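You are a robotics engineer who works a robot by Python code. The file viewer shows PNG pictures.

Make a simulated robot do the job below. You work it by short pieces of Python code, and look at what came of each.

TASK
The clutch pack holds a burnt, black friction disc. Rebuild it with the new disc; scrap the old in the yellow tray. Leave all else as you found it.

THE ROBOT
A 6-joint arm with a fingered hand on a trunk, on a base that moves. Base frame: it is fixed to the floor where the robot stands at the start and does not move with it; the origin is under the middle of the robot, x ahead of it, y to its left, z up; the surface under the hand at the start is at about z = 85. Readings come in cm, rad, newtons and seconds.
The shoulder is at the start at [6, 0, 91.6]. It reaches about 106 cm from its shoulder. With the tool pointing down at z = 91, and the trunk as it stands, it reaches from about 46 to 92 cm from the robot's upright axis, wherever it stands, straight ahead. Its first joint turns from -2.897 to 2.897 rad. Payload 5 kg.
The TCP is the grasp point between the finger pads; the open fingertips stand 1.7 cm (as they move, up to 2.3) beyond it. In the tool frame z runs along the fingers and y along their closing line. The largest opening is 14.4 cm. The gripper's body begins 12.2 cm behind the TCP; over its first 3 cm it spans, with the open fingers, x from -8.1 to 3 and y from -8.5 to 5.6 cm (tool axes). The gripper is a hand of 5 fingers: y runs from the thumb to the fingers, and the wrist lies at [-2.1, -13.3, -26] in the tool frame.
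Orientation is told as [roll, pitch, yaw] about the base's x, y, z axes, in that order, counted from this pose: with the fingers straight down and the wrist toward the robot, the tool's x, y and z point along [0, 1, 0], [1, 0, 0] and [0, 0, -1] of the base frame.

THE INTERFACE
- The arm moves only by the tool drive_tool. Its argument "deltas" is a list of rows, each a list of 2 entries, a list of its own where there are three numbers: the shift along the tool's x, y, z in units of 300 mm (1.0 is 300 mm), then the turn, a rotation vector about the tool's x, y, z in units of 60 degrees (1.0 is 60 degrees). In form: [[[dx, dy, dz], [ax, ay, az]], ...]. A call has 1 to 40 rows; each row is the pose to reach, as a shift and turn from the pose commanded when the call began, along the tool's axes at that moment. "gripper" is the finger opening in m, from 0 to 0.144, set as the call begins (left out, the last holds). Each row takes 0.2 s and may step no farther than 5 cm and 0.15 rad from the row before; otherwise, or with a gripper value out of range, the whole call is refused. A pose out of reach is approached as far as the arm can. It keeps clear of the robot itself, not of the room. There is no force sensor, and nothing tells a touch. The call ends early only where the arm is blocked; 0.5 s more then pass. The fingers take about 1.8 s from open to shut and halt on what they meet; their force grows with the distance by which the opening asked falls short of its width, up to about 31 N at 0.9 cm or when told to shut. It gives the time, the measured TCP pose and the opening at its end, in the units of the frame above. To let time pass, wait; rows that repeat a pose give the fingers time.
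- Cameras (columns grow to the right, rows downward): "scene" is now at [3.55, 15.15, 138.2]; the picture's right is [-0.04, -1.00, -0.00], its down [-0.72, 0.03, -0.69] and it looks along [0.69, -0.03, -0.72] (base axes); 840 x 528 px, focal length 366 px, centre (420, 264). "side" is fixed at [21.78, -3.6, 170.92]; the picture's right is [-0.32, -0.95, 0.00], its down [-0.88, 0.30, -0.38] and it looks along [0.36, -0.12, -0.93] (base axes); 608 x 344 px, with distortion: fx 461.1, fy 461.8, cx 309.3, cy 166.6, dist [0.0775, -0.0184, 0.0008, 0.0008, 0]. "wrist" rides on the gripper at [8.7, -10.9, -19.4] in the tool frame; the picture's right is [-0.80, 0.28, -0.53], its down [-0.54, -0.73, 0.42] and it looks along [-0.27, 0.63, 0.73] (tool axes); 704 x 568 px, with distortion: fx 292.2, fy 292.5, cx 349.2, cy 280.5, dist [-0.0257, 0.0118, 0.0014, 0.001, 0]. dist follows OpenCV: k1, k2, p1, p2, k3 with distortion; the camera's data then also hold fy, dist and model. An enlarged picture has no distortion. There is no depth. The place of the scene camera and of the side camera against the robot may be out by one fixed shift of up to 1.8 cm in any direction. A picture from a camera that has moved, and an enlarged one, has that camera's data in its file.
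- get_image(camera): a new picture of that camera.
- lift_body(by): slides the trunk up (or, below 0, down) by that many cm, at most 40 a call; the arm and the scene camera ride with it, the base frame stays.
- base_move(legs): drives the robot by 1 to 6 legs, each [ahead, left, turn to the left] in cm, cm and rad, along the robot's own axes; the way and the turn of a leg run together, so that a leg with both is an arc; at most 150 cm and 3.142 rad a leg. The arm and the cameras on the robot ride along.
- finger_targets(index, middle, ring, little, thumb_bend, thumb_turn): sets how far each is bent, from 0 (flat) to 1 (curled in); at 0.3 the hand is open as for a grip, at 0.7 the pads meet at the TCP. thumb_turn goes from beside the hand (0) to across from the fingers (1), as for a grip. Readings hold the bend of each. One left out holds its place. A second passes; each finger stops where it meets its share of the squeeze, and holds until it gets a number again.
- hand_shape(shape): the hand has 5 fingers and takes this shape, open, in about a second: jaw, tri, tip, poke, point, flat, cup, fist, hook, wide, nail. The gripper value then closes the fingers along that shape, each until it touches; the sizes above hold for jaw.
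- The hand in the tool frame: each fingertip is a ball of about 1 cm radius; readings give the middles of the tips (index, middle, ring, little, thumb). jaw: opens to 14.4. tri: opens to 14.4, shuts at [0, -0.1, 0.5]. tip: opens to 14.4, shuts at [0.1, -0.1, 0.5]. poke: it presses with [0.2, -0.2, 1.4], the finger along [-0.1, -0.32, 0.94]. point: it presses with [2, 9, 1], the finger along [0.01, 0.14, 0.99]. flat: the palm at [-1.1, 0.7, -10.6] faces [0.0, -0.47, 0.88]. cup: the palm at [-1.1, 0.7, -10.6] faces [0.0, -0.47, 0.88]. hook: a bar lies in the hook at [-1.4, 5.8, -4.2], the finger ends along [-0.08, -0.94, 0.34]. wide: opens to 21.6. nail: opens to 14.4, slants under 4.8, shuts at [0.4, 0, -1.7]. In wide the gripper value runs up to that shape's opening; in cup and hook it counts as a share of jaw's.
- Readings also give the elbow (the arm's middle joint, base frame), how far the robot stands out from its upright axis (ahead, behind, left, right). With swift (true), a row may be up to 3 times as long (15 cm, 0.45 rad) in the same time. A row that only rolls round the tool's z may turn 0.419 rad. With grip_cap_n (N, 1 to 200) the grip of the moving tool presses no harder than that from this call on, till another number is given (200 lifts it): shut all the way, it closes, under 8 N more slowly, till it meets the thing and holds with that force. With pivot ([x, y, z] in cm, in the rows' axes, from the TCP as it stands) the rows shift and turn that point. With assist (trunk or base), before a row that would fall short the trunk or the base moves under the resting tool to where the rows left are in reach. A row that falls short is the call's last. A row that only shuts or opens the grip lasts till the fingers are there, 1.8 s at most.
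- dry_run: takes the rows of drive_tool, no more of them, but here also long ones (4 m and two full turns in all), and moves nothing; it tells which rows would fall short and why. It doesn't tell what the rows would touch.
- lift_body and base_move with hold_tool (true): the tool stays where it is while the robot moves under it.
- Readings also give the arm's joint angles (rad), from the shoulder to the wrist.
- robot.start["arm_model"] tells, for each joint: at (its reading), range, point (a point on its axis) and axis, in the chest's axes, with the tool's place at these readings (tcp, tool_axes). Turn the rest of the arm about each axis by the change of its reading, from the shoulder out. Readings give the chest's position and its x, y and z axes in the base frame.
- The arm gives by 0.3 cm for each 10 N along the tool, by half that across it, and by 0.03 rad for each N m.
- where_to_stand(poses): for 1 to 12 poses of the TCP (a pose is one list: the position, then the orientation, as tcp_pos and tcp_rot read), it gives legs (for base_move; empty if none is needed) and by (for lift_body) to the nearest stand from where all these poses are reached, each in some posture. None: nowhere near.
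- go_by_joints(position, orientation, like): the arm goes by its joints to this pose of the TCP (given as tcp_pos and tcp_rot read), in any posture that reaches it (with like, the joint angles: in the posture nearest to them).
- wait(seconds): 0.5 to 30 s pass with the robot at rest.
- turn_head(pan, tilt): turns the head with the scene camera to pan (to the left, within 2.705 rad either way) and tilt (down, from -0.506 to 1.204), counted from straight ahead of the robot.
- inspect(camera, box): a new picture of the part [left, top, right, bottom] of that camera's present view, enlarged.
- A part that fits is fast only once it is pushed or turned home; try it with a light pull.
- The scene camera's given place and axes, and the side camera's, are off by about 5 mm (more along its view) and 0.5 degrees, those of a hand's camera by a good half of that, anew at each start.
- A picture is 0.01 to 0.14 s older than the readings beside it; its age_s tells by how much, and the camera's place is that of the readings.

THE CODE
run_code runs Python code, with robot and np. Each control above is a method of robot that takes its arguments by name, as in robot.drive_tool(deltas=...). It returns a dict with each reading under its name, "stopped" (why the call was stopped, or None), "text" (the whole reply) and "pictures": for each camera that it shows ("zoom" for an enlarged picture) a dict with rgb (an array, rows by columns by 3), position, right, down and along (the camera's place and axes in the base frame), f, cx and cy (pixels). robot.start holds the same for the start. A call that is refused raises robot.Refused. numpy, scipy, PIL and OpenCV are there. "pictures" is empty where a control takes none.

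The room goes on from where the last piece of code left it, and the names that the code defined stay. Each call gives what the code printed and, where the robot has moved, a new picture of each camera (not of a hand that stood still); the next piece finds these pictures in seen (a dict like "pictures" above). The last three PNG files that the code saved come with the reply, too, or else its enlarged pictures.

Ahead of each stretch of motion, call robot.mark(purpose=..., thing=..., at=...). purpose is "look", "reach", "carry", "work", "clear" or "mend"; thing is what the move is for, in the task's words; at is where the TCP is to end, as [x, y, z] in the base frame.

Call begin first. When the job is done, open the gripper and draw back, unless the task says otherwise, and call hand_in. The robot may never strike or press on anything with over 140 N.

Request:
begin()

```text
The code runs in /workdir/runs/start0.
t: 0.0
tcp_pos: [41.92, -34.95, 112.94]
tcp_rot: [0.002, -0.002, 0.0]
width: 14.38
shape: jaw
bend: [0.3, 0.3, 0.3, 0.3, 0.3, 0.97]
fingertips: [[0.87, 8.18, 0.45], [-1.58, 8.17, 0.66], [-3.78, 8.28, -0.05], [-6.21, 8.0, -2.63], [-0.02, -8.28, 0.23]]
joint angles: [1.025, -0.002, 0.0, 1.37, 0.024, 1.71, -1.529]
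elbow: [8.03, -3.09, 126.99]
trunk travel left (down, up): [-32.5, 26.5]
robot x, y, heading: [-0.13, -0.08, -0.001]
stands out: [52.6, 31.9, 31.9, 43.7]
chest position: [0.1, 0.06, 91.63]
chest axes: [[1.0, 0.0, -0.0003], [0.0, 1.0, 0.0005], [0.0003, -0.0005, 1.0]]
head pan, tilt: [-0.038, 0.806]
at 0 s; pictures: scene, wrist, side
```

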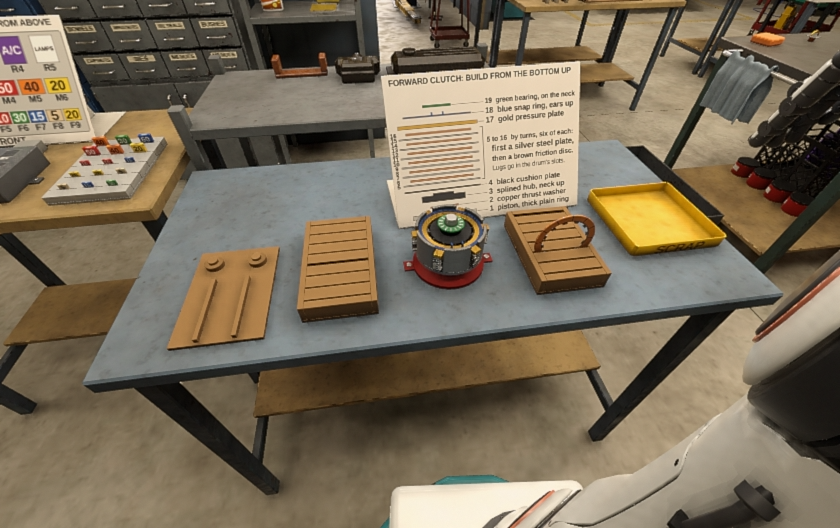

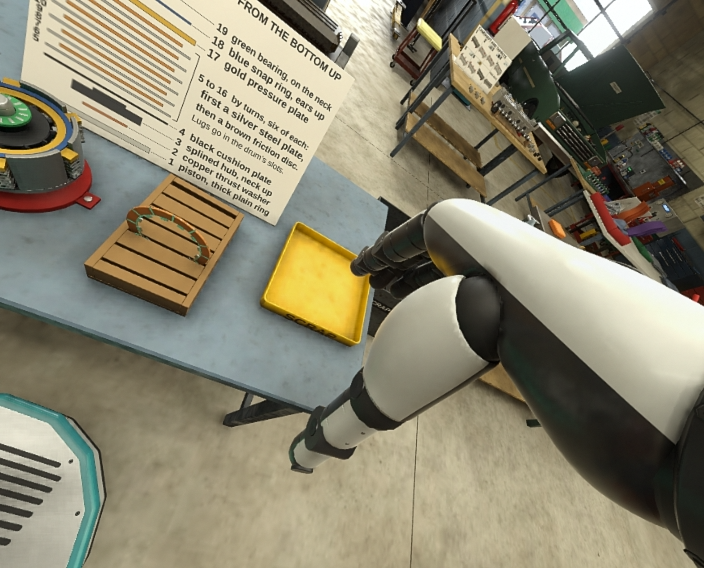

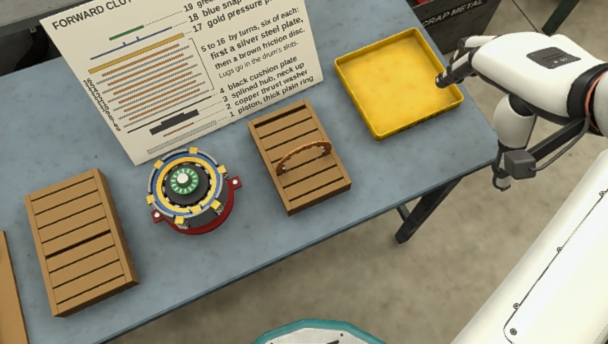

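```python
import numpy as np, json
from PIL import Image
s=robot.start
for k,v in s.items():
    if k!='pictures': print(k, v)
for c,p in s['pictures'].items():
    print(c,{k:v for k,v in p.items() if k!='rgb'})
r=robot.inspect(camera='scene',box=[380,50,590,230])
r2=robot.inspect(camera='scene',box=[395,195,505,295])
r3=robot.inspect(camera='side',box=[135,135,255,245])
```

```text
stopped None
text t: 0.0
tcp_pos: [41.92, -34.95, 112.94]
tcp_rot: [0.002, -0.002, 0.0]
width: 14.38
shape: jaw
bend: [0.3, 0.3, 0.3, 0.3, 0.3, 0.97]
fingertips: [[0.87, 8.18, 0.45], [-1.58, 8.17, 0.66], [-3.78, 8.28, -0.05], [-6.21, 8.0, -2.63], [-0.02, -8.28, 0.23]]
joint angles: [1.025, -0.002, 0.0, 1.37, 0.024, 1.71, -1.529]
elbow: [8.03, -3.09, 126.99]
trunk travel left (down, up): [-32.5, 26.5]
robot x, y, heading: [-0.13, -0.08, -0.001]
stands out: [52.6, 31.9, 31.9, 43.7]
chest position: [0.1, 0.06, 91.63]
chest axes: [[1.0, 0.0, -0.0003], [0.0, 1.0, 0.0005], [0.0003, -0.0005, 1.0]]
head pan, tilt: [-0.038, 0.806]
t 0.0
tcp_pos [41.92, -34.95, 112.94]
tcp_rot [0.002, -0.002, 0.0]
width 14.38
shape jaw
bend [0.3, 0.3, 0.3, 0.3, 0.3, 0.97]
fingertips [[0.87, 8.18, 0.45], [-1.58, 8.17, 0.66], [-3.78, 8.28, -0.05], [-6.21, 8.0, -2.63], [-0.02, -8.28, 0.23]]
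joint angles [1.025, -0.002, 0.0, 1.37, 0.024, 1.71, -1.529]
elbow [8.03, -3.09, 126.99]
trunk travel left (down, up) [-32.5, 26.5]
robot x, y, heading [-0.13, -0.08, -0.001]
stands out [52.6, 31.9, 31.9, 43.7]
chest position [0.1, 0.06, 91.63]
chest axes [[1.0, 0.0, -0.0003], [0.0, 1.0, 0.0005], [0.0003, -0.0005, 1.0]]
head pan, tilt [-0.038, 0.806]
arm_model {'at': [1.02398, -0.00227, 0.0, 1.37078, 0.02409, 1.71007, -1.52961], 'range': [[-2.86234, 2.86234], [-1.46608, 2.05949], [0.0, 0.0], [0.03491, 2.56563], [-2.86234, 2.86234], [-2.86234, 2.86234], [-3.00197, 3.00197]], 'point': [[5.98, 0.03, -17.14], [5.97, 0.04, 0.03], [5.96, 0.07, 10.64], [7.96, -3.22, 35.41], [14.23, -13.53, 41.89], [28.44, -36.87, 47.51], [32.66, -36.87, 41.92]], 'axis': [[0.0003, -0.0005, -1.0], [0.8542, 0.52, 0.0], [0.0, 0.0, 0.0], [0.8542, 0.52, 0.0], [0.5093, -0.8367, 0.2015], [0.992, 0.0353, 0.1213], [0.6019, -0.0005, -0.7986]], 'slides': [False, False, False, False, False, False, False], 'tcp': [41.78, -34.75, 21.49], 'tool_axes': [[0.0004, 1.0, -0.0004], [1.0, -0.0004, 0.0001], [0.0001, -0.0004, -1.0]]}
scene {'position': array([  3.55,  15.15, 138.2 ]), 'right': array([-3.820e-02, -9.993e-01, -5.000e-04]), 'down': array([-0.7217,  0.0279, -0.6916]), 'along': array([ 0.6911, -0.0261, -0.7223]), 'f': 366.4, 'cx': 420.0, 'cy': 264.0, 'age_s': 0.04}
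wrist {'position': array([ 31.1 , -26.23, 132.23]), 'right': array([ 0.2839, -0.7965,  0.5338]), 'down': array([-0.7253, -0.5426, -0.4238]), 'along': array([ 0.6272, -0.2668, -0.7317]), 'f': 292.2, 'cx': 349.2, 'cy': 280.5, 'fy': 292.5, 'dist': array([-0.0257,  0.0118,  0.0014,  0.001 ,  0.    ]), 'model': 'radial', 'age_s': 0.034}
side {'position': array([ 21.78,  -3.6 , 170.92]), 'right': array([-0.3186, -0.9479,  0.    ]), 'down': array([-0.8787,  0.2954, -0.3751]), 'along': array([ 0.3556, -0.1195, -0.927 ]), 'f': 461.1, 'cx': 309.3, 'cy': 166.6, 'fy': 461.8, 'dist': array([ 0.0775, -0.0184,  0.0008,  0.0008,  0.    ]), 'model': 'radial', 'age_s': 0.086}
at 0 s; pictures: 002_zoom.png, 003_zoom.png, 004_zoom.png
```

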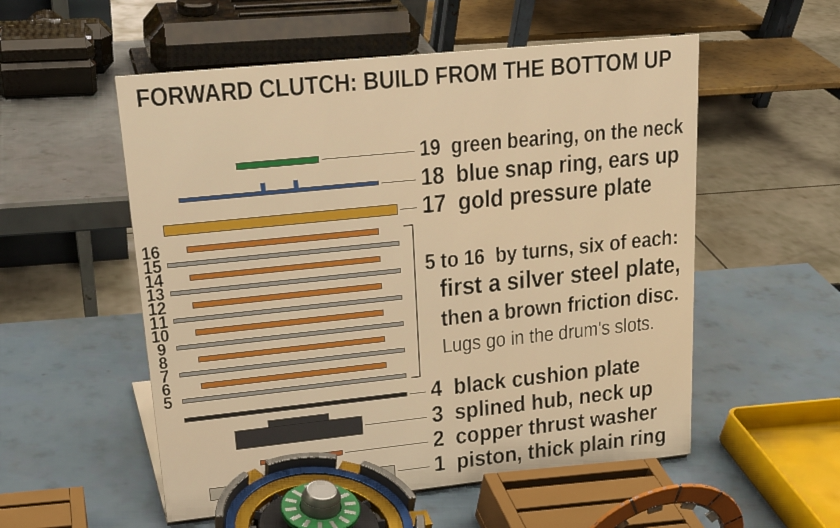

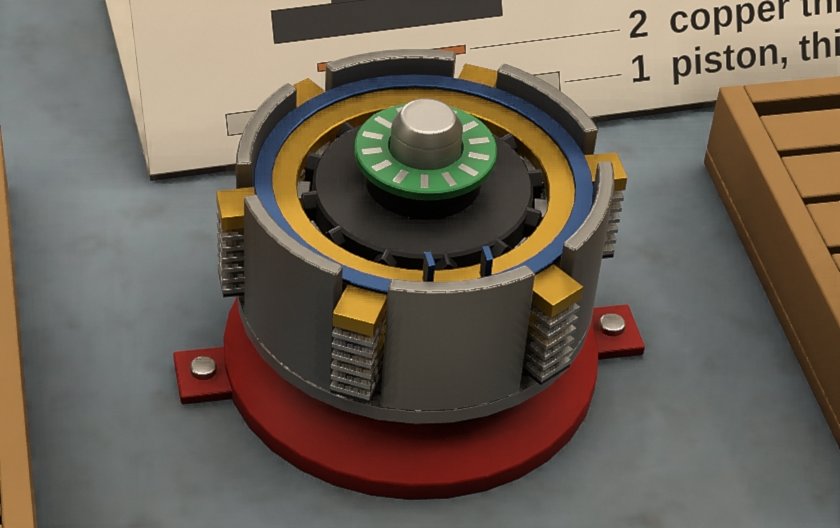

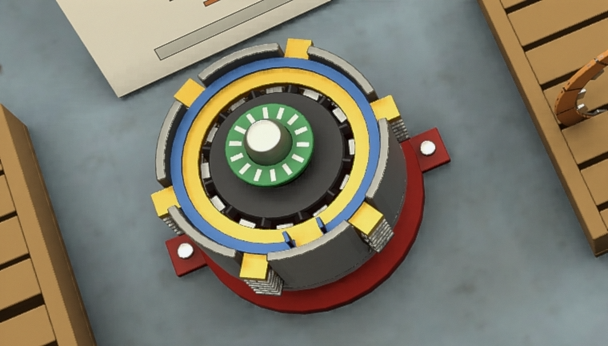

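```python
r4=robot.inspect(camera='scene',box=[155,230,295,360])
r5=robot.inspect(camera='scene',box=[280,205,400,330])
r6=robot.inspect(camera='scene',box=[495,195,625,300])
```

```text
at 0 s; pictures: 005_zoom.png, 006_zoom.png, 007_zoom.png
```

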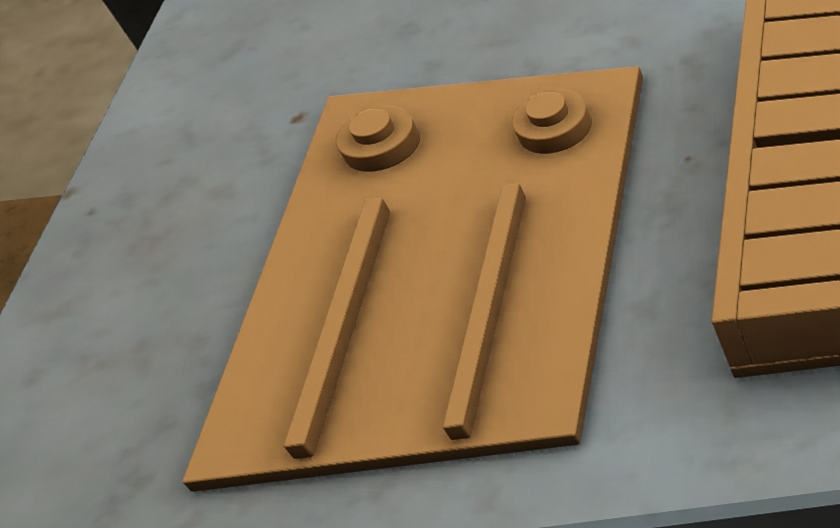

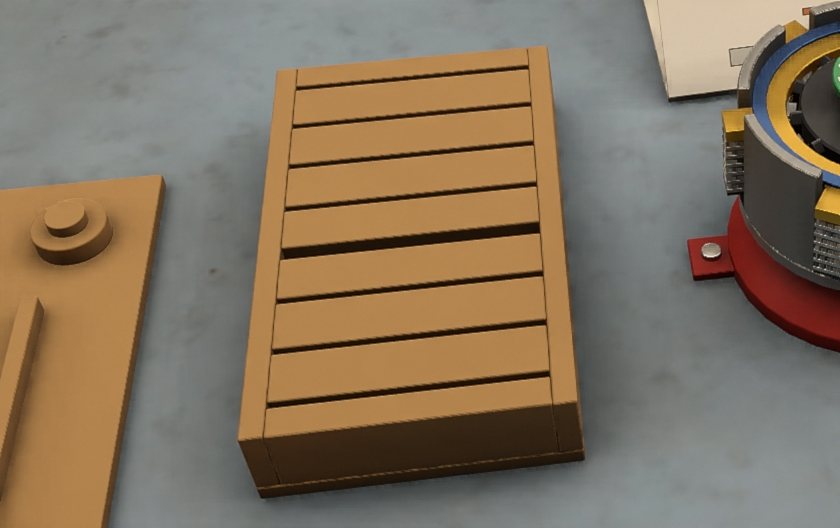

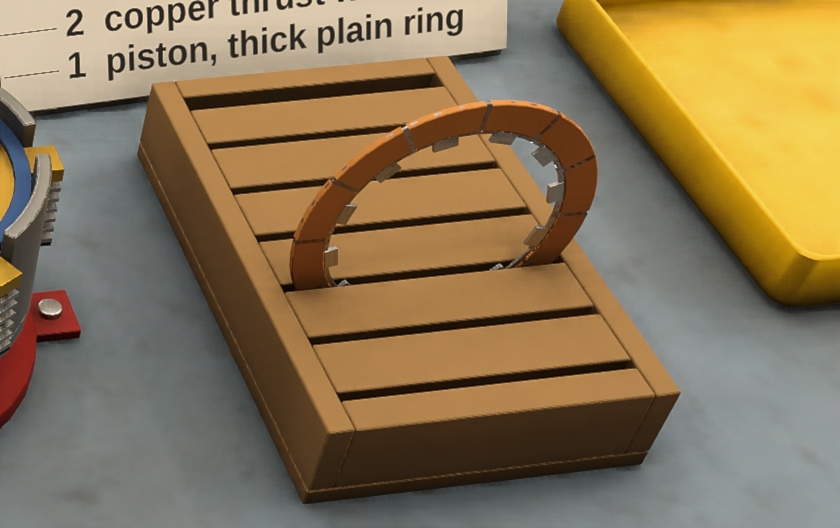

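```python
r7=robot.inspect(camera='side',box=[240,90,360,220])
r8=robot.inspect(camera='side',box=[10,160,150,325])
r9=robot.inspect(camera='wrist',box=[0,70,130,220])
```

```text
at 0 s; pictures: 008_zoom.png, 009_zoom.png, 010_zoom.png
```

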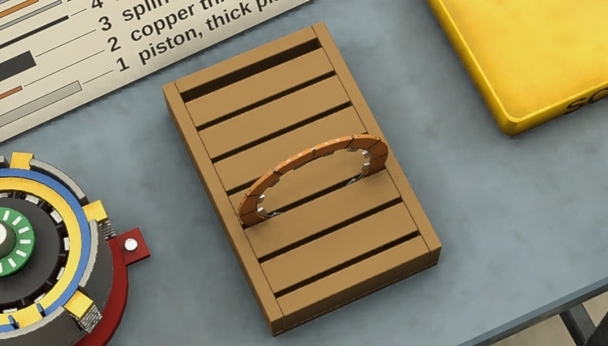

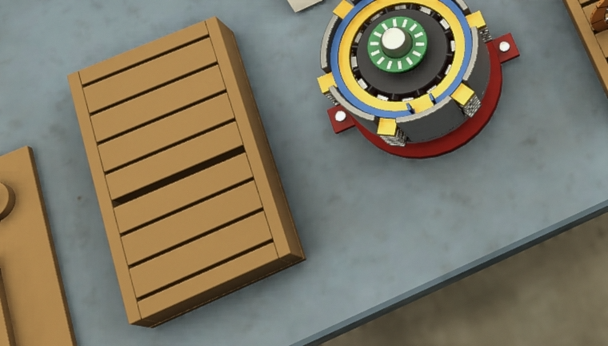

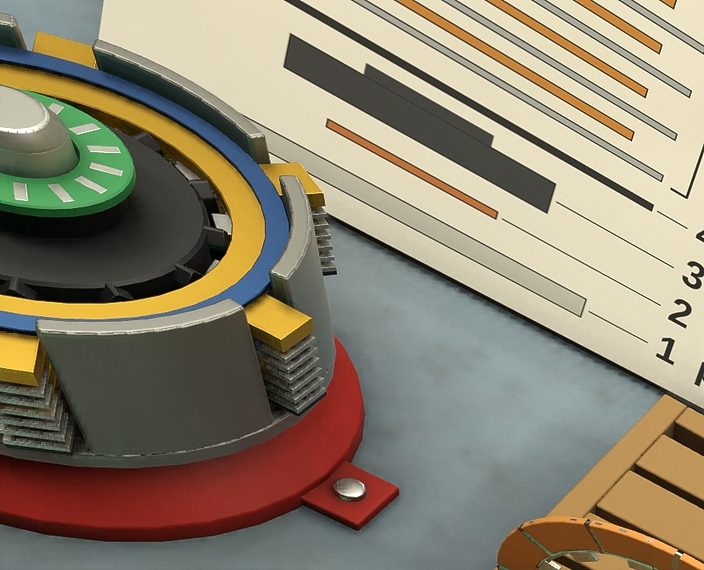

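```python
import cv2
def P(r): 
    p=r['pictures']; return p['zoom'] if 'zoom' in p else list(p.values())[0]
def ray(p,u,v):
    f=p['f']; fy=p.get('fy',f)
    if 'dist' in p and p['dist'] is not None and np.any(np.array(p['dist'])!=0):
        K=np.array([[f,0,p['cx']],[0,fy,p['cy']],[0,0,1.]])
        x,y=cv2.undistortPoints(np.array([[[u,v]]],float),K,np.array(p['dist'],float))[0,0]
    else:
        x=(u-p['cx'])/f; y=(v-p['cy'])/fy
    d=np.array(p['along'])+x*np.array(p['right'])+y*np.array(p['down'])
    return np.array(p['position'],float), d/np.linalg.norm(d)
def onz(p,u,v,z):
    o,d=ray(p,u,v); return o+d*(z-o[2])/d[2]
def proj(p,X):
    X=np.atleast_2d(np.array(X,float))-np.array(p['position'])
    x=X@np.array(p['right']); y=X@np.array(p['down']); z=X@np.array(p['along'])
    x=x/z;y=y/z
    if 'dist' in p and p['dist'] is not None:
        k1,k2,p1,p2,k3=p['dist']; r2=x*x+y*y; k=1+k1*r2+k2*r2*r2+k3*r2**3
        x,y=x*k+2*p1*x*y+p2*(r2+2*x*x), y*k+p1*(r2+2*y*y)+2*p2*x*y
    return np.stack([p['cx']+p['f']*x,p['cy']+p.get('fy',p['f'])*y],1)
def tri(obs):
    A=np.zeros((3,3));b=np.zeros(3);rs=[]
    for p,u,v in obs:
        o,d=ray(p,u,v);M=np.eye(3)-np.outer(d,d);A+=M;b+=M@o;rs.append((o,M))
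    X=np.linalg.solve(A,b)
    return X,[round(float(np.linalg.norm(M@(X-o))),2) for o,M in rs]
np.set_printoptions(precision=2,suppress=True)
Zs=P(r2);Zd=P(r3);Zw=P(r9)
for z in (Zs,Zd,Zw): print({k:v for k,v in z.items() if k!='rgb'})
print('bolt R',tri([(Zs,612,323),(Zd,428,148),(Zw,350,488)]))
print('bolt L',tri([(Zs,203,366),(Zd,185,250)]))
print('shaft top',tri([(Zs,426,115),(Zd,263,135)]))
print('ear L',tri([(Zs,428,254),(Zd,286,234)]))
print('ear R',tri([(Zs,486,248),(Zd,319,220)]))
a=robot.inspect(camera='scene',box=[425,235,485,280])
b=robot.inspect(camera='side',box=[140,142,235,237])
c=robot.inspect(camera='wrist',box=[0,110,100,200])
```

```text
{'position': array([  3.55,  15.15, 138.2 ]), 'right': array([-0.04, -1.  , -0.  ]), 'down': array([-0.72,  0.03, -0.69]), 'along': array([ 0.69, -0.03, -0.72]), 'f': 1934.6, 'cx': 261.6, 'cy': 364.3, 'age_s': 0.04}
{'position': array([ 21.78,  -3.6 , 170.92]), 'right': array([-0.32, -0.95,  0.  ]), 'down': array([-0.88,  0.3 , -0.38]), 'along': array([ 0.36, -0.12, -0.93]), 'f': 1455.0, 'cx': 661.7, 'cy': 99.4, 'age_s': 0.086}
{'position': array([ 31.1 , -26.23, 132.23]), 'right': array([ 0.28, -0.8 ,  0.53]), 'down': array([-0.73, -0.54, -0.42]), 'along': array([ 0.63, -0.27, -0.73]), 'f': 1088.5, 'cx': 1339.4, 'cy': 798.8, 'age_s': 0.034}
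bolt R (array([55.83, -0.05, 85.47]), [0.32, 0.41, 0.13])
bolt L (array([54.33, 15.74, 85.34]), [0.32, 0.32])
shaft top (array([55.1 ,  7.85, 96.57]), [0.29, 0.29])
ear L (array([49.76,  8.19, 95.08]), [0.26, 0.26])
ear R (array([49.93,  6.29, 95.14]), [0.28, 0.28])
at 0 s; pictures: 011_zoom.png, 012_zoom.png, 013_zoom.png
```

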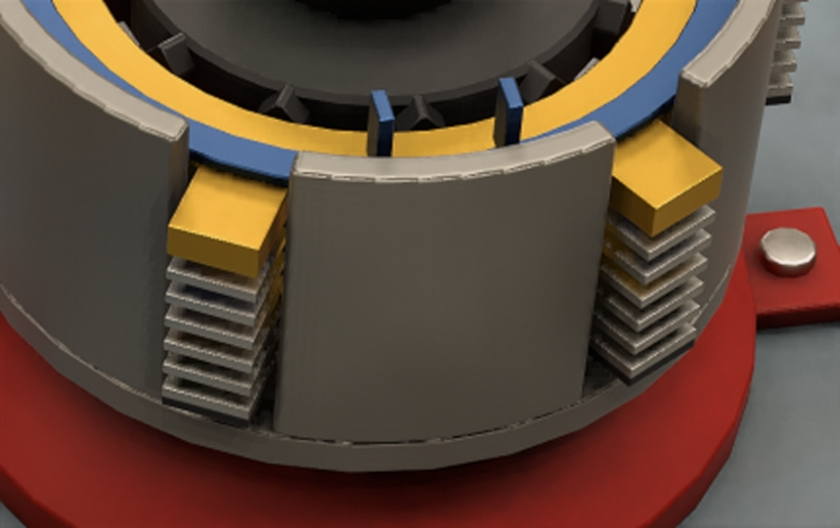

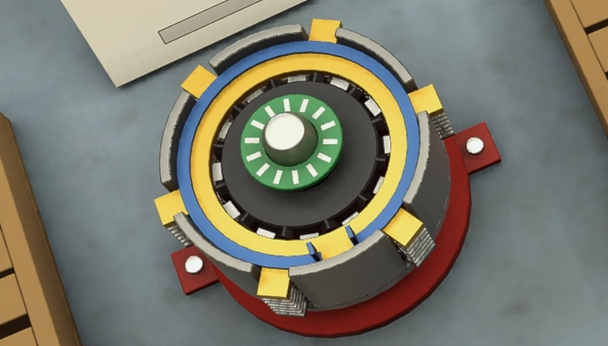

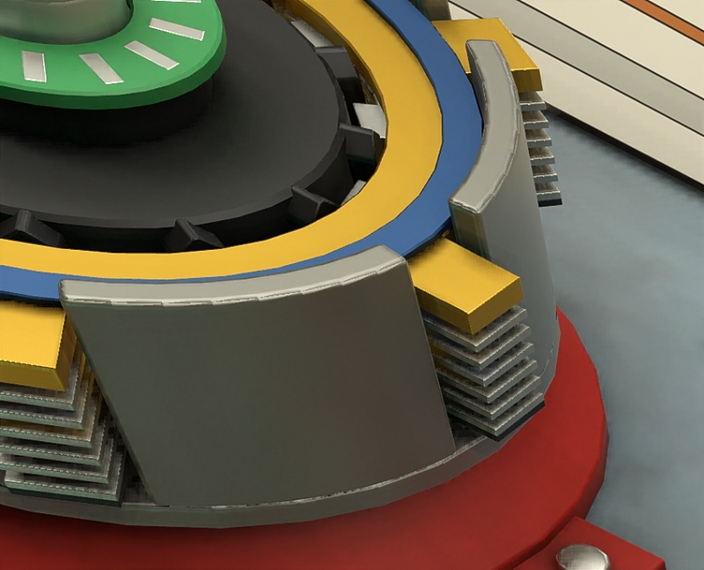

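```python
def save(p,name,crop=None,scale=1,gain=1.0,gamma=1.0):
    im=np.array(p['rgb'] if isinstance(p,dict) else p).astype(np.float32)
    if crop: im=im[crop[1]:crop[3],crop[0]:crop[2]]
    if scale!=1: im=cv2.resize(im,None,fx=scale,fy=scale,interpolation=cv2.INTER_CUBIC)
    im=255*np.clip(np.clip(im,0,255)*gain/255,0,1)**gamma
    Image.fromarray(im.astype(np.uint8)).save(name)
As=P(a);Ad=P(b);Aw=P(c)
print(As['f'],Ad['f'],Aw['f'])
w1=P(robot.inspect(camera='wrist',box=[0,145,40,200]))
w2=P(robot.inspect(camera='wrist',box=[50,140,90,185]))
save(As,'a1.png',crop=[130,150,330,450],scale=3,gamma=0.7)
save(w1,'a2.png',gamma=0.7)
save(w2,'a3.png',gamma=0.7)
print(w1['f'])
```

```text
4299.0 1685.1 1815.0
2973.0
at 0 s; pictures: a1.png, a2.png, a3.png
```

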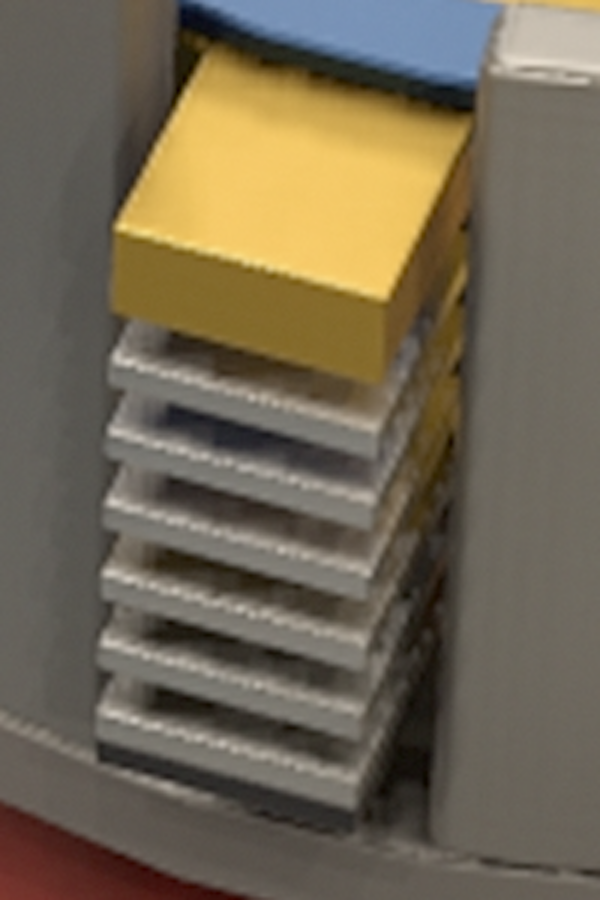

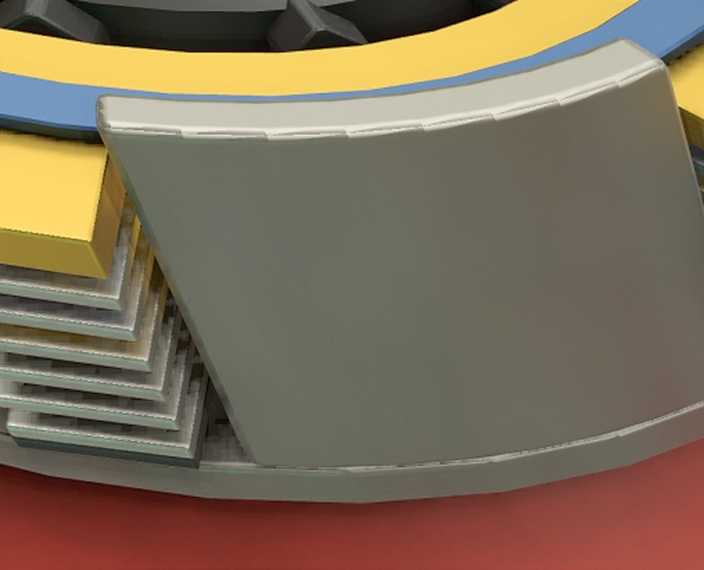

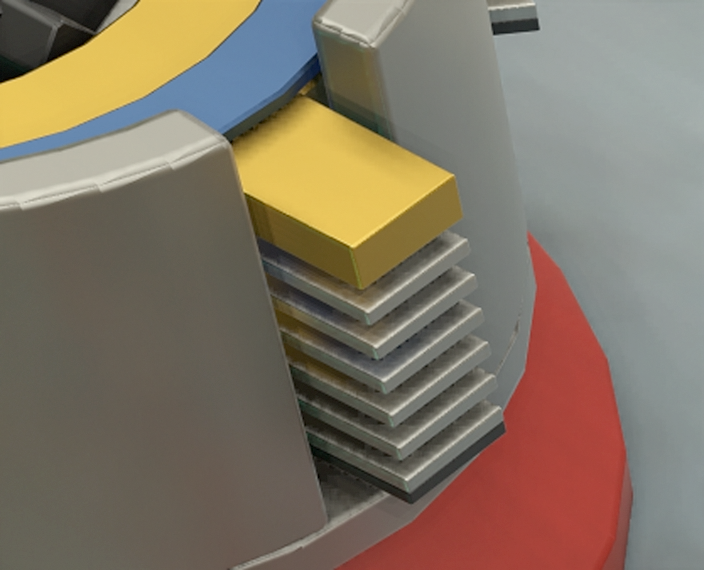

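```python
h1=P(robot.inspect(camera='wrist',box=[335,210,445,310]))
h2=P(robot.inspect(camera='wrist',box=[270,390,380,490]))
h3=P(robot.inspect(camera='side',box=[425,25,608,200]))
```

```text
at 0 s; pictures: 016_zoom.png, 017_zoom.png, 018_zoom.png
```

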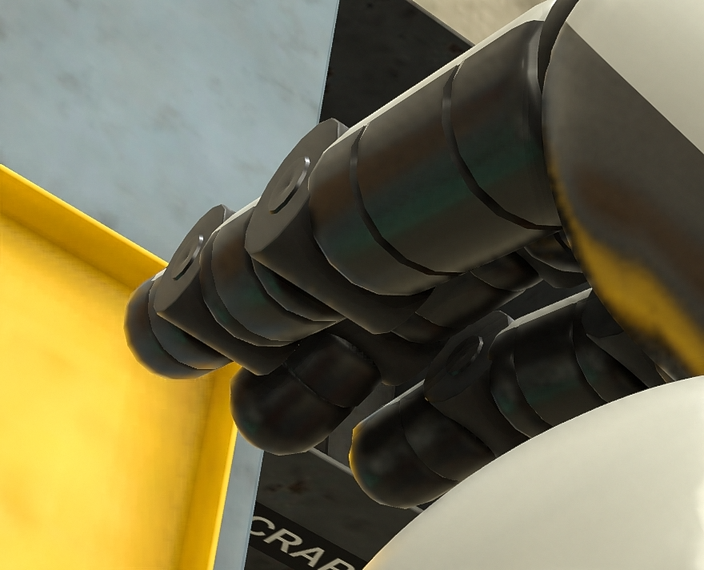

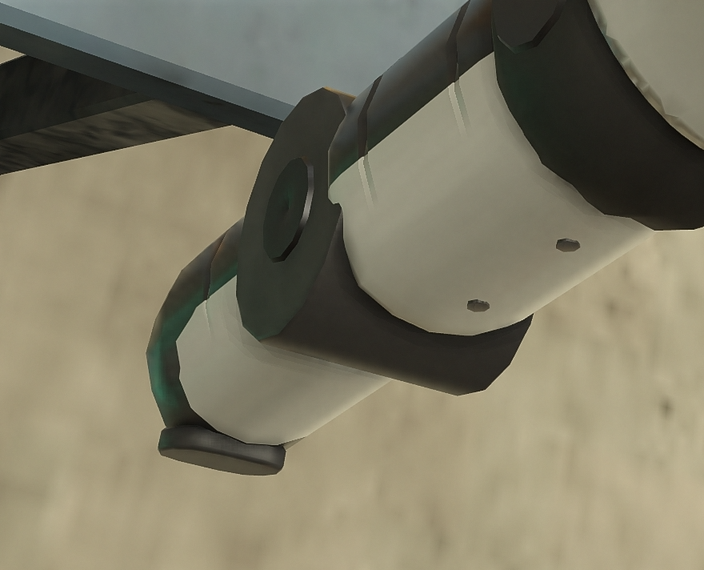

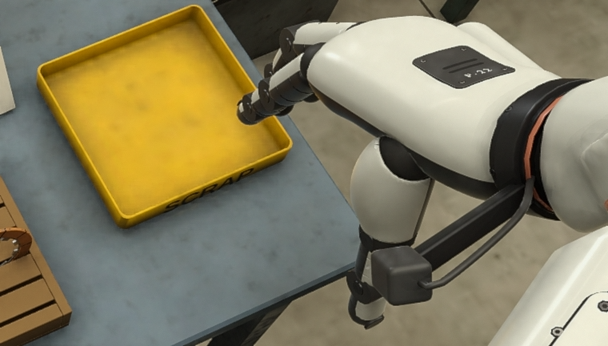

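```python
from scipy.spatial.transform import Rotation as Rot
R0=np.array([[0,1,0],[1,0,0],[0,0,-1.]]).T
def Rtool(rpy): return Rot.from_euler('xyz',rpy).as_matrix()@R0
def t2b(r,X): return np.array(r['tcp_pos'])+np.atleast_2d(X)@Rtool(r['tcp_rot']).T
def b2t(r,X): return (np.atleast_2d(X)-np.array(r['tcp_pos']))@Rtool(r['tcp_rot'])
def draw(p,name,pts=[],lines=[],scale=1,crop=None,gamma=1.0):
    im=np.array(p['rgb']).astype(np.uint8)
    im=(255*(im/255.)**gamma).astype(np.uint8)
    ox,oy=(crop[0],crop[1]) if crop else (0,0)
    if crop: im=im[crop[1]:crop[3],crop[0]:crop[2]]
    im=np.ascontiguousarray(cv2.resize(im,None,fx=scale,fy=scale,interpolation=cv2.INTER_CUBIC))
    def T(X):
        uv=proj(p,X); return ((uv-[ox,oy]+0.5)*scale-0.5)
    for X,col in pts:
        for u,v in T(X):
            if abs(u)<1e4 and abs(v)<1e4: cv2.circle(im,(int(round(u*16)),int(round(v*16))),32,col,-1,cv2.LINE_AA,4)
    for X,col in lines:
        uv=np.clip(T(X),-1e4,1e4)
        cv2.polylines(im,[np.round(uv*16).astype(np.int32)],False,col,1,cv2.LINE_AA,4)
    Image.fromarray(im).save(name)
def ballout(p,C,r):
    d=C-np.array(p['position']);L=np.linalg.norm(d);d=d/L
    e1=np.cross(d,[0,0,1.]);e1/=np.linalg.norm(e1);e2=np.cross(d,e1)
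    t=np.linspace(0,2*np.pi,50)[:,None]
    return C-d*r*r/L+r*np.sqrt(1-r*r/L/L)*(np.cos(t)*e1+np.sin(t)*e2)
tips=t2b(s,s['fingertips'])
h4=P(robot.inspect(camera='side',box=[475,110,555,200]))
draw(h2,'a1.png',lines=[(ballout(h2,t,1.0),(255,0,0)) for t in tips],gamma=.7)
draw(h1,'a2.png',lines=[(ballout(h1,t,1.0),(255,0,0)) for t in tips],gamma=.6)
draw(h4,'a3.png',lines=[(ballout(h4,t,1.0),(255,0,0)) for t in tips],gamma=.6,scale=2)
```

```text
at 0 s; pictures: a1.png, a2.png, a3.png
```

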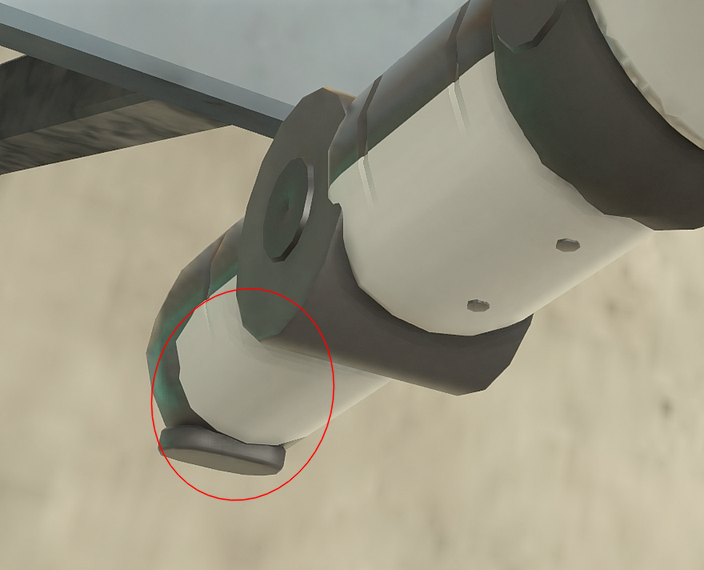

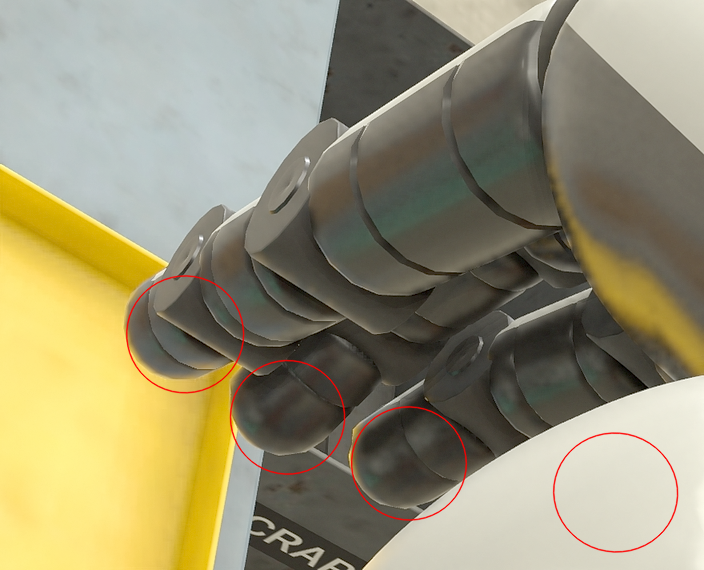

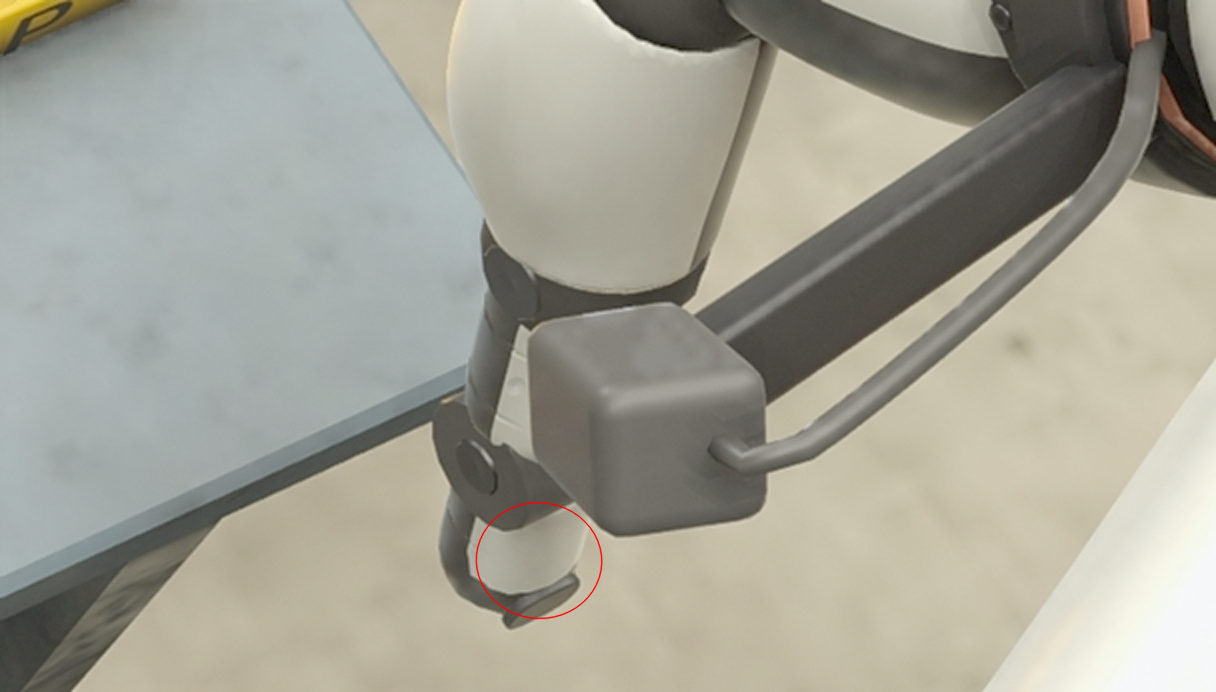

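```python
def ontoolx(p,u,v,r,x):
    o,d=ray(p,u,v);o=b2t(r,o)[0];d=d@Rtool(r['tcp_rot']);return o+d*(x-o[0])/d[0]
X,e=tri([(h2,287,210),(h4,238,232)]);print('IP',b2t(s,X),e)
X,e=tri([(h2,238,362),(h4,256,272)]);print('tip',b2t(s,X),e)
X,e=tri([(h2,222,452),(h4,271,300)]);print('nail',b2t(s,X),e)
X,e=tri([(h2,525,10),(h4,256,142)]);print('MCP',b2t(s,X),e)
print('thumb tip x=0',ontoolx(h2,238,362,s,0))
for x in (1.1,1.25,1.4): print('IP',ontoolx(h2,287,210,s,x))
print('index tip',ontoolx(h1,182,322,s,.87))
for x in (1.9,2.1,2.3,2.5): print('DIP',ontoolx(h1,187,257,s,x),'PIP',ontoolx(h1,288,185,s,x+.2))
S0=s['pictures']['scene'];D0=s['pictures']['side'];W0=s['pictures']['wrist']
B5=P(r4);B6=P(r5);B7=P(r6);D8=P(r7);D9=P(r8)
print('left rack top corners')
for a_,b_ in [((277,70),(68,75)),((547,46),(217,16)),((577,401),(292,255)),((239,440),(131,324))]:
    print(tri([(B6,*a_),(D9,*b_)]))
print('right rack top corners')
for a_,b_ in [((152,84),(163,86)),((449,56),(323,22)),((680,392),(441,246)),((329,433),(271,322))]:
    print(tri([(B7,*a_),(D8,*b_)]))
print('lugs')
for nm,a_,b_ in [('A1',(333,316),(257,296)),('A2',(375,325),(286,298)),('B1',(553,303),(404,247)),('B2',(582,286),(423,224)),('C1',(627,177),(444,108)),('C2',(617,153),(432,84)),('D1',(497,68),(341,21)),('D2',(465,64),(312,18)),('F1',(217,192),(154,200)),('F2',(219,218),(165,225))]:
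    print(nm,tri([(Zs,*a_),(Ad,*b_)]))
```

```text
IP [[ 0.32 -6.45 -0.05]] [0.05, 0.05]
tip [[ 0.29 -7.99  0.06]] [0.1, 0.1]
nail [[-0.79 -8.66  2.07]] [0.07, 0.07]
MCP [[ 0.17 -4.55 -3.76]] [0.08, 0.08]
thumb tip x=0 [ 0.   -8.    0.57]
IP [ 1.1  -6.89 -1.83]
IP [ 1.25 -6.97 -2.17]
IP [ 1.4  -7.04 -2.51]
index tip [0.87 8.68 0.76]
DIP [ 1.9   8.2  -1.05] PIP [ 2.1   7.17 -4.38]
DIP [ 2.1   7.64 -1.58] PIP [ 2.3   6.63 -4.83]
DIP [ 2.3   7.09 -2.11] PIP [ 2.5   6.09 -5.27]
DIP [ 2.5   6.54 -2.64] PIP [ 2.7   5.55 -5.72]
left rack top corners
(array([64.5 , 37.09, 88.54]), [0.18, 0.18])
(array([65.87, 23.72, 88.58]), [0.22, 0.22])
(array([42.64, 21.16, 88.91]), [0.19, 0.19])
(array([41.52, 34.57, 88.44]), [0.15, 0.15])
right rack top corners
(array([66.07, -5.74, 88.74]), [0.34, 0.34])
(array([ 67.21, -18.86,  89.05]), [0.44, 0.44])
(array([ 47.26, -20.96,  89.1 ]), [0.43, 0.43])
(array([45.86, -7.87, 88.99]), [0.38, 0.38])
lugs
A1 (array([48.74, 11.37, 93.4 ]), [0.32, 0.32])
A2 (array([48.15, 10.05, 93.54]), [0.34, 0.34])
B1 (array([48.71,  4.15, 93.77]), [0.33, 0.33])
B2 (array([49.58,  3.04, 93.66]), [0.32, 0.32])
C1 (array([55.08,  0.58, 93.59]), [0.3, 0.3])
C2 (array([56.48,  0.76, 93.56]), [0.37, 0.37])
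D1 (array([61.3 ,  4.35, 93.66]), [0.22, 0.22])
D2 (array([61.95,  5.59, 93.47]), [0.36, 0.36])
F1 (array([55.01, 15.05, 93.44]), [0.31, 0.31])
F2 (array([53.68, 14.92, 93.34]), [0.21, 0.21])
at 0 s; pictures: none, as the robot has not moved
```

```python
def grid(p,name,crop,scale=4,step=20,gamma=0.8):
    im=np.array(p['rgb']).astype(np.uint8)[crop[1]:crop[3],crop[0]:crop[2]]
    im=(255*(im/255.)**gamma).astype(np.uint8)
    im=np.ascontiguousarray(cv2.resize(im,None,fx=scale,fy=scale,interpolation=cv2.INTER_CUBIC))
    for x in range(-(-crop[0]//step)*step,crop[2],step):
        X=int((x-crop[0]+.5)*scale);cv2.line(im,(X,0),(X,8),(255,0,0),1);cv2.putText(im,str(x),(X-12,20),0,0.4,(255,0,0),1)
    for y in range(-(-crop[1]//step)*step,crop[3],step):
        Y=int((y-crop[1]+.5)*scale);cv2.line(im,(0,Y),(8,Y),(255,0,0),1);cv2.putText(im,str(y),(10,Y+4),0,0.4,(255,0,0),1)
    Image.fromarray(im).save(name)
Es=P(robot.inspect(camera='scene',box=[425,215,485,255]))
Ed=P(robot.inspect(camera='side',box=[170,190,225,225]))
print(Es['f'],Ed['f'])
grid(Es,'a1.png',[280,290,640,528],3)
grid(Ed,'a2.png',[100,60,520,346],3)
save(Es,'a3.png',scale=1.5,gamma=.7)
```

```text
4836.4 4565.9
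at 0 s; pictures: a1.png, a2.png, a3.png
```

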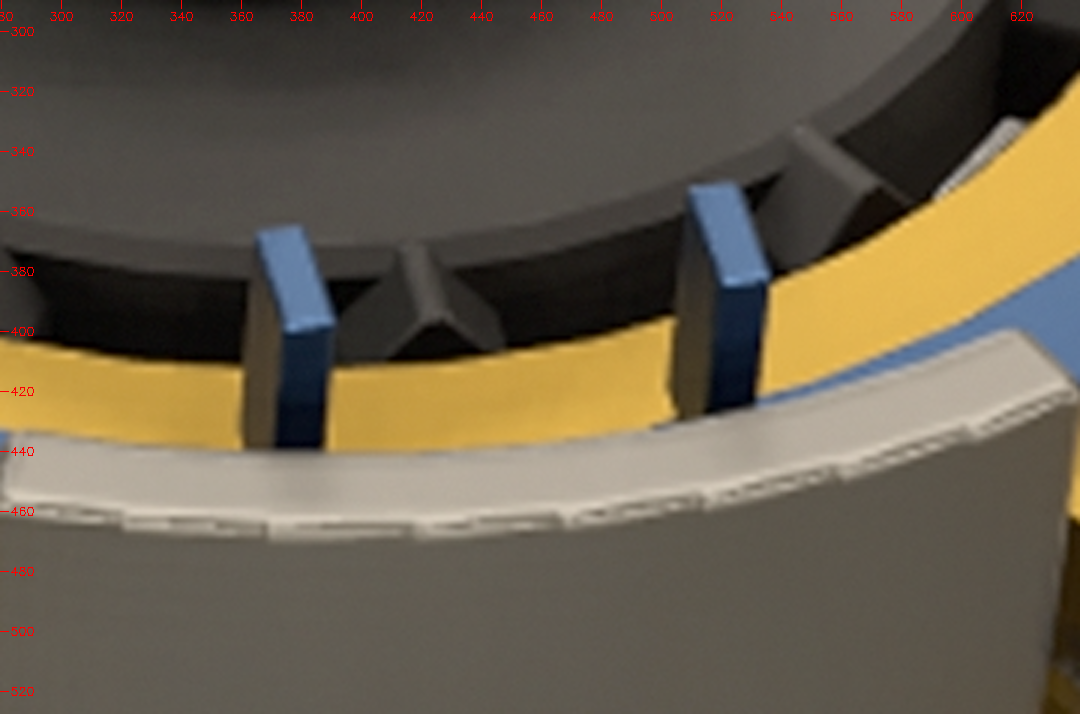

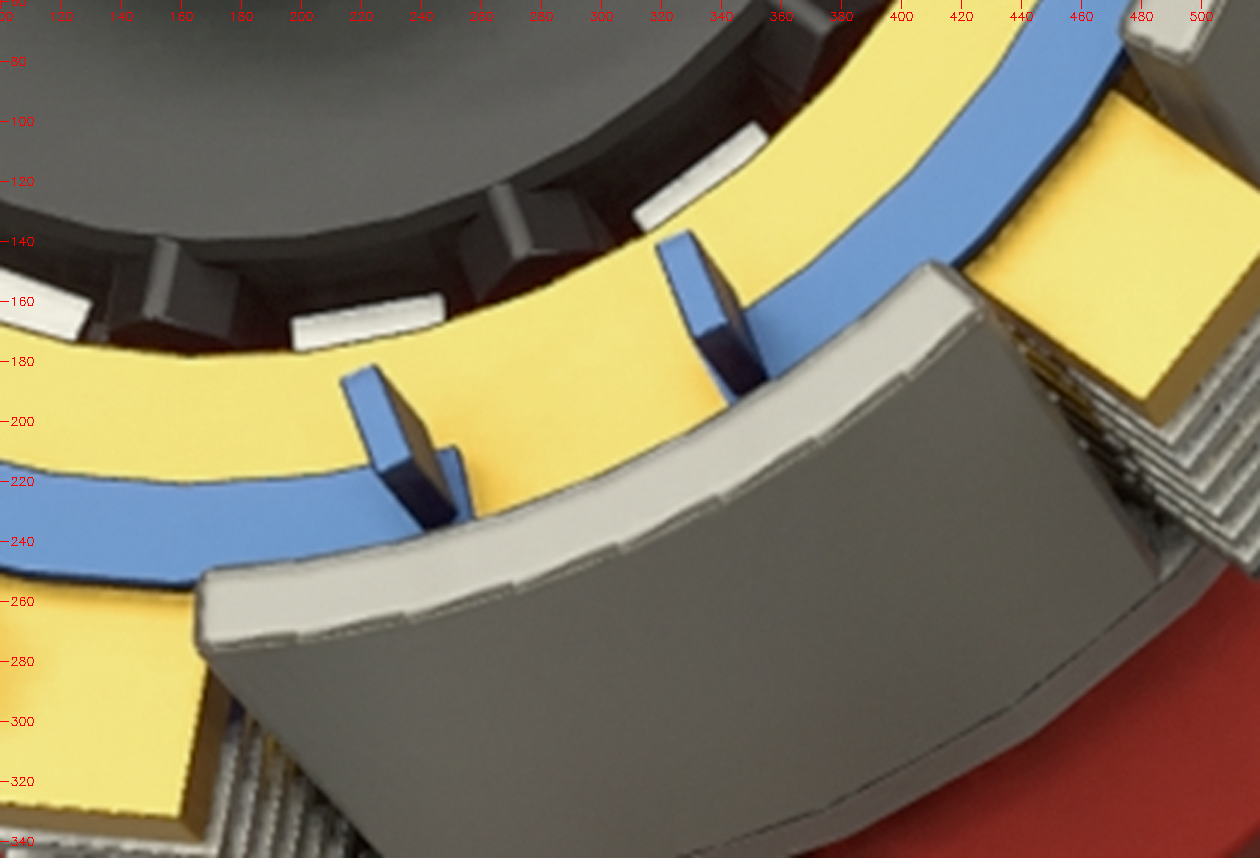

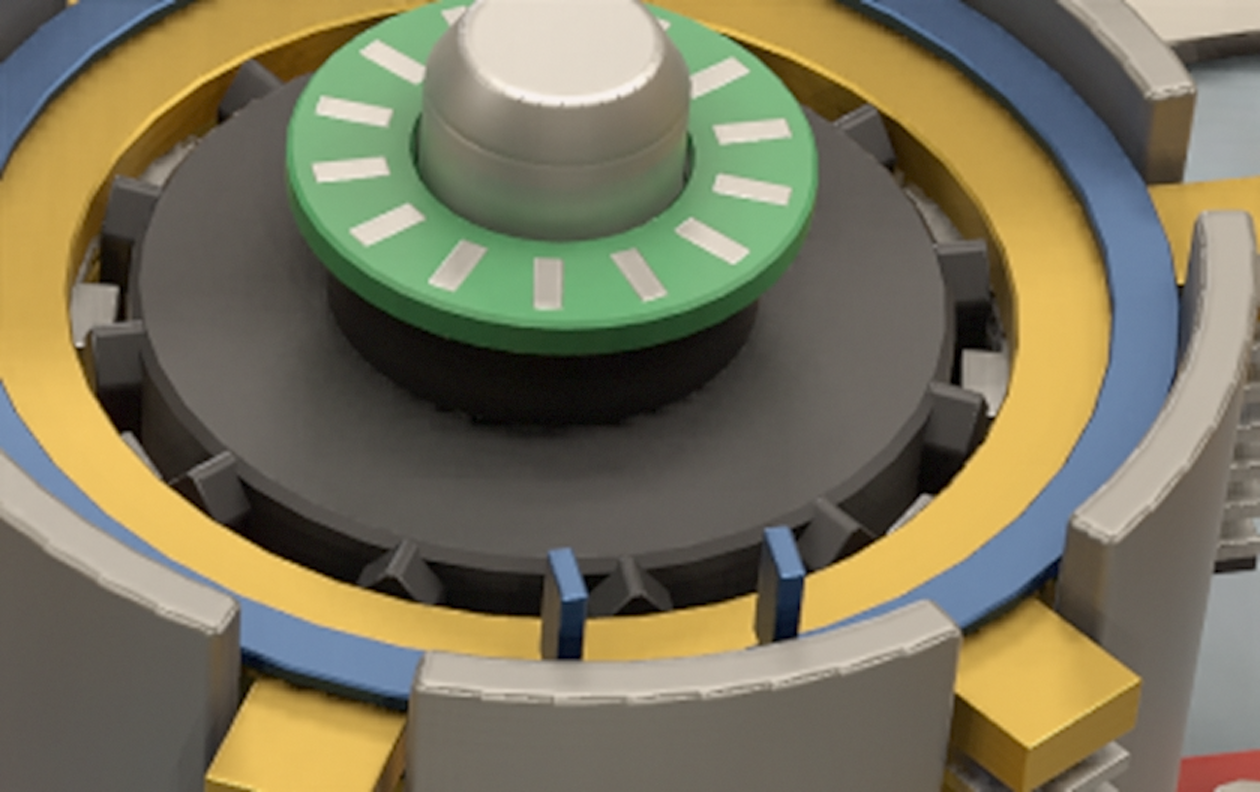

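```python
for nm,a_,b_ in [('Lear in-l',(366,367),(213.5,186.5)),('Lear in-r',(380,365),(224.5,182)),('Lear out-r',(391,398),(237,212.5)),('Lear out-l',(374,401),(226,218)),
 ('Rear in-l',(509,352),(318.5,142)),('Rear in-r',(525,350),(330,137)),('Rear out-r',(537,382),(343,167)),('Rear out-l',(521,385),(332.5,172.5)),
 ('lugB',(1030/1.5,749/1.5),(481,193)),('wall L',(415/1.5,690/1.5),(167.5,276)),('wall R',(958/1.5,632/1.5),(426.5,162.5)),('wall R in',(925/1.5,601/1.5),(410,147)),('spline',(423,394),(273,145))]:
    print(nm,tri([(Es,*a_),(Ed,*b_)]))
am=s['arm_model']
def fk(q,chest=np.array(s['chest position'])):
    R=np.eye(3);t=np.zeros(3);pts=[]
    for i in range(7):
        p=np.array(am['point'][i]);a=np.array(am['axis'][i]);pts.append(R@p+t+chest)
        if np.linalg.norm(a)<.5: continue
        Ri=Rot.from_rotvec(a/np.linalg.norm(a)*(q[i]-am['at'][i])).as_matrix()
        t=R@(p-Ri@p)+t;R=R@Ri
    return R@np.array(am['tcp'])+t+chest,R@np.array(am['tool_axes']).T,np.array(pts)
from scipy.optimize import least_squares
def ik(pos,R,q0,chest=np.array(s['chest position'])):
    idx=[0,1,3,4,5,6]
    def f(x):
        q=np.zeros(7);q[idx]=x;p,Rr,_=fk(q,chest)
        return np.r_[p-pos,30*Rot.from_matrix(Rr@R.T).as_rotvec()]
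    o=least_squares(f,np.array(q0)[idx]);q=np.zeros(7);q[idx]=o.x
    return q,np.linalg.norm(o.fun)
def iktrack(poses,q0,n=12):
    q=np.array(q0,float);p0,Ra,_=fk(q)
    for pos,R in poses:
        rv=Rot.from_matrix(R@Ra.T).as_rotvec();m=9
        for k in range(1,n+1):
            q,e=ik(p0+(np.array(pos)-p0)*k/n,Rot.from_rotvec(rv*k/n).as_matrix()@Ra,q);m=min(m,abs(q[5]))
        print(np.array(pos),'q',q,'err %.2f'%e,'min|q6| %.2f'%m,'wrist',fk(q)[2][5],'elbow',fk(q)[2][3]);p0=np.array(pos);Ra=R
    return q
d=np.radians
q=iktrack([([50,7.3,106],Rtool([0,0,d(96)])),([50,7.3,95],Rtool([0,0,d(96)])),([44,48,100],Rtool([0,0,d(96)])),([44,48,87.5],Rtool([0,0,d(96)])),([53.6,29,90],Rtool([0,0,d(96)])),([55,7.85,93],Rtool([0,0,d(96)])),([58,-38,100],Rtool([0,0,d(66)])),([58,-38,86.5],Rtool([0,0,d(66)]))],s['joint angles'])
for nm,uv in [('tray FL',(628,248)),('tray FR',(726,236)),('tray BR',(668,182)),('tray BL',(589,188))]: print(nm,onz(S0,*uv,88))
for nm,uv in [('tab FL',(84,381)),('tab FR',(782,293)),('sign BL',(399,227)),('sign BR',(576,208))]: print(nm,onz(S0,*uv,85))
for nm,uv in [('board FL',(184,483)),('FR',(578,434)),('BR',(640,67)),('BL',(328,96))]: print(nm,onz(B5,*uv,85.6))
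for nm,uv in [('rail1 f',(296,446)),('rail1 b',(375,198)),('rail2 f',(455,427)),('rail2 b',(512,184))]: print(nm,onz(B5,*uv,86.6))
print('sign TR',tri([(S0,580,62),(W0,358,58)]))
```

```text
Lear in-l (array([49.92,  8.33, 95.05]), [0.32, 0.32])
Lear in-r (array([49.94,  8.14, 95.05]), [0.31, 0.31])
Lear out-r (array([49.34,  8.05, 95.02]), [0.32, 0.32])
Lear out-l (array([49.33,  8.27, 94.99]), [0.31, 0.31])
Rear in-l (array([50.12,  6.42, 95.07]), [0.32, 0.32])
Rear in-r (array([50.14,  6.21, 95.08]), [0.32, 0.32])
Rear out-r (array([49.54,  6.13, 95.06]), [0.32, 0.32])
Rear out-l (array([49.52,  6.33, 95.03]), [0.31, 0.31])
lugB (array([48.84,  4.12, 93.54]), [0.34, 0.34])
wall L (array([48.84,  9.55, 94.44]), [0.31, 0.31])
wall R (array([49.34,  4.78, 94.5 ]), [0.34, 0.34])
wall R in (array([49.72,  5.  , 94.52]), [0.32, 0.32])
spline (array([50.85,  7.38, 93.66]), [0.32, 0.32])
[ 50.    7.3 106. ] q [ 0.12  0.09  0.    1.45 -0.11  2.16 -2.48] err 0.00 min|q6| 1.76 wrist [ 53.51  -5.74 132.02] elbow [ 12.97  -0.74 126.56]
[50.   7.3 95. ] q [ 0.12  0.09  0.    1.71  0.05  1.84 -2.47] err 0.00 min|q6| 1.84 wrist [ 53.51  -5.74 121.02] elbow [ 12.99  -0.74 126.56]
[ 44  48 100] q [-0.7   0.26  0.    1.37  0.18  1.39 -1.51] err 0.00 min|q6| 1.39 wrist [ 47.52  34.96 126.02] elbow [ 15.99   8.46 124.8 ]
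[44.  48.  87.5] q [-0.7   0.3   0.    1.62  0.37  1.09 -1.6 ] err 0.00 min|q6| 1.09 wrist [ 47.52  34.96 113.52] elbow [ 17.05   9.36 124.22]
[53.6 29.  90. ] q [-0.3   0.27  0.    1.61  0.27  1.43 -2.02] err 0.00 min|q6| 1.12 wrist [ 57.12  15.96 116.02] elbow [ 18.64   4.02 124.72]
[55.    7.85 93.  ] q [ 0.1   0.23  0.    1.58  0.07  1.81 -2.45] err 0.00 min|q6| 1.46 wrist [ 58.51  -5.19 119.02] elbow [ 17.97  -1.09 125.18]
[ 58 -38 100] q [ 0.82  1.    0.    0.21 -0.65  2.91 -3.  ] err 1.25 min|q6| 1.85 wrist [ 53.26 -50.04 125.67] elbow [ 27.94 -23.13 107.42]
[ 58.  -38.   86.5] q [ 0.81  0.85  0.    0.8  -0.15  2.16 -2.69] err 0.00 min|q6| 2.16 wrist [ 54.52 -51.05 112.52] elbow [ 26.19 -21.13 111.93]
tray FL [ 54.37 -27.96  88.  ]
tray FR [ 57.08 -49.51  88.  ]
tray BR [ 76.64 -47.5   88.  ]
tray BL [ 74.91 -27.57  88.  ]
tab FL [31.52 65.9  85.  ]
tab FR [ 44.35 -54.04  85.  ]
sign BL [66.02 17.46 85.  ]
sign BR [ 71.27 -24.17  85.  ]
board FL [36.35 55.14 85.6 ]
FR [38.05 39.94 85.6 ]
BR [60.06 42.38 85.6 ]
BL [58.53 57.59 85.6 ]
rail1 f [37.27 50.63 86.6 ]
rail1 b [50.59 52.11 86.6 ]
rail2 f [37.92 44.54 86.6 ]
rail2 b [51.22 46.03 86.6 ]
sign TR (array([ 84.01, -20.53, 113.81]), [1.16, 1.16])
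at 0 s; pictures: none, as the robot has not moved
```

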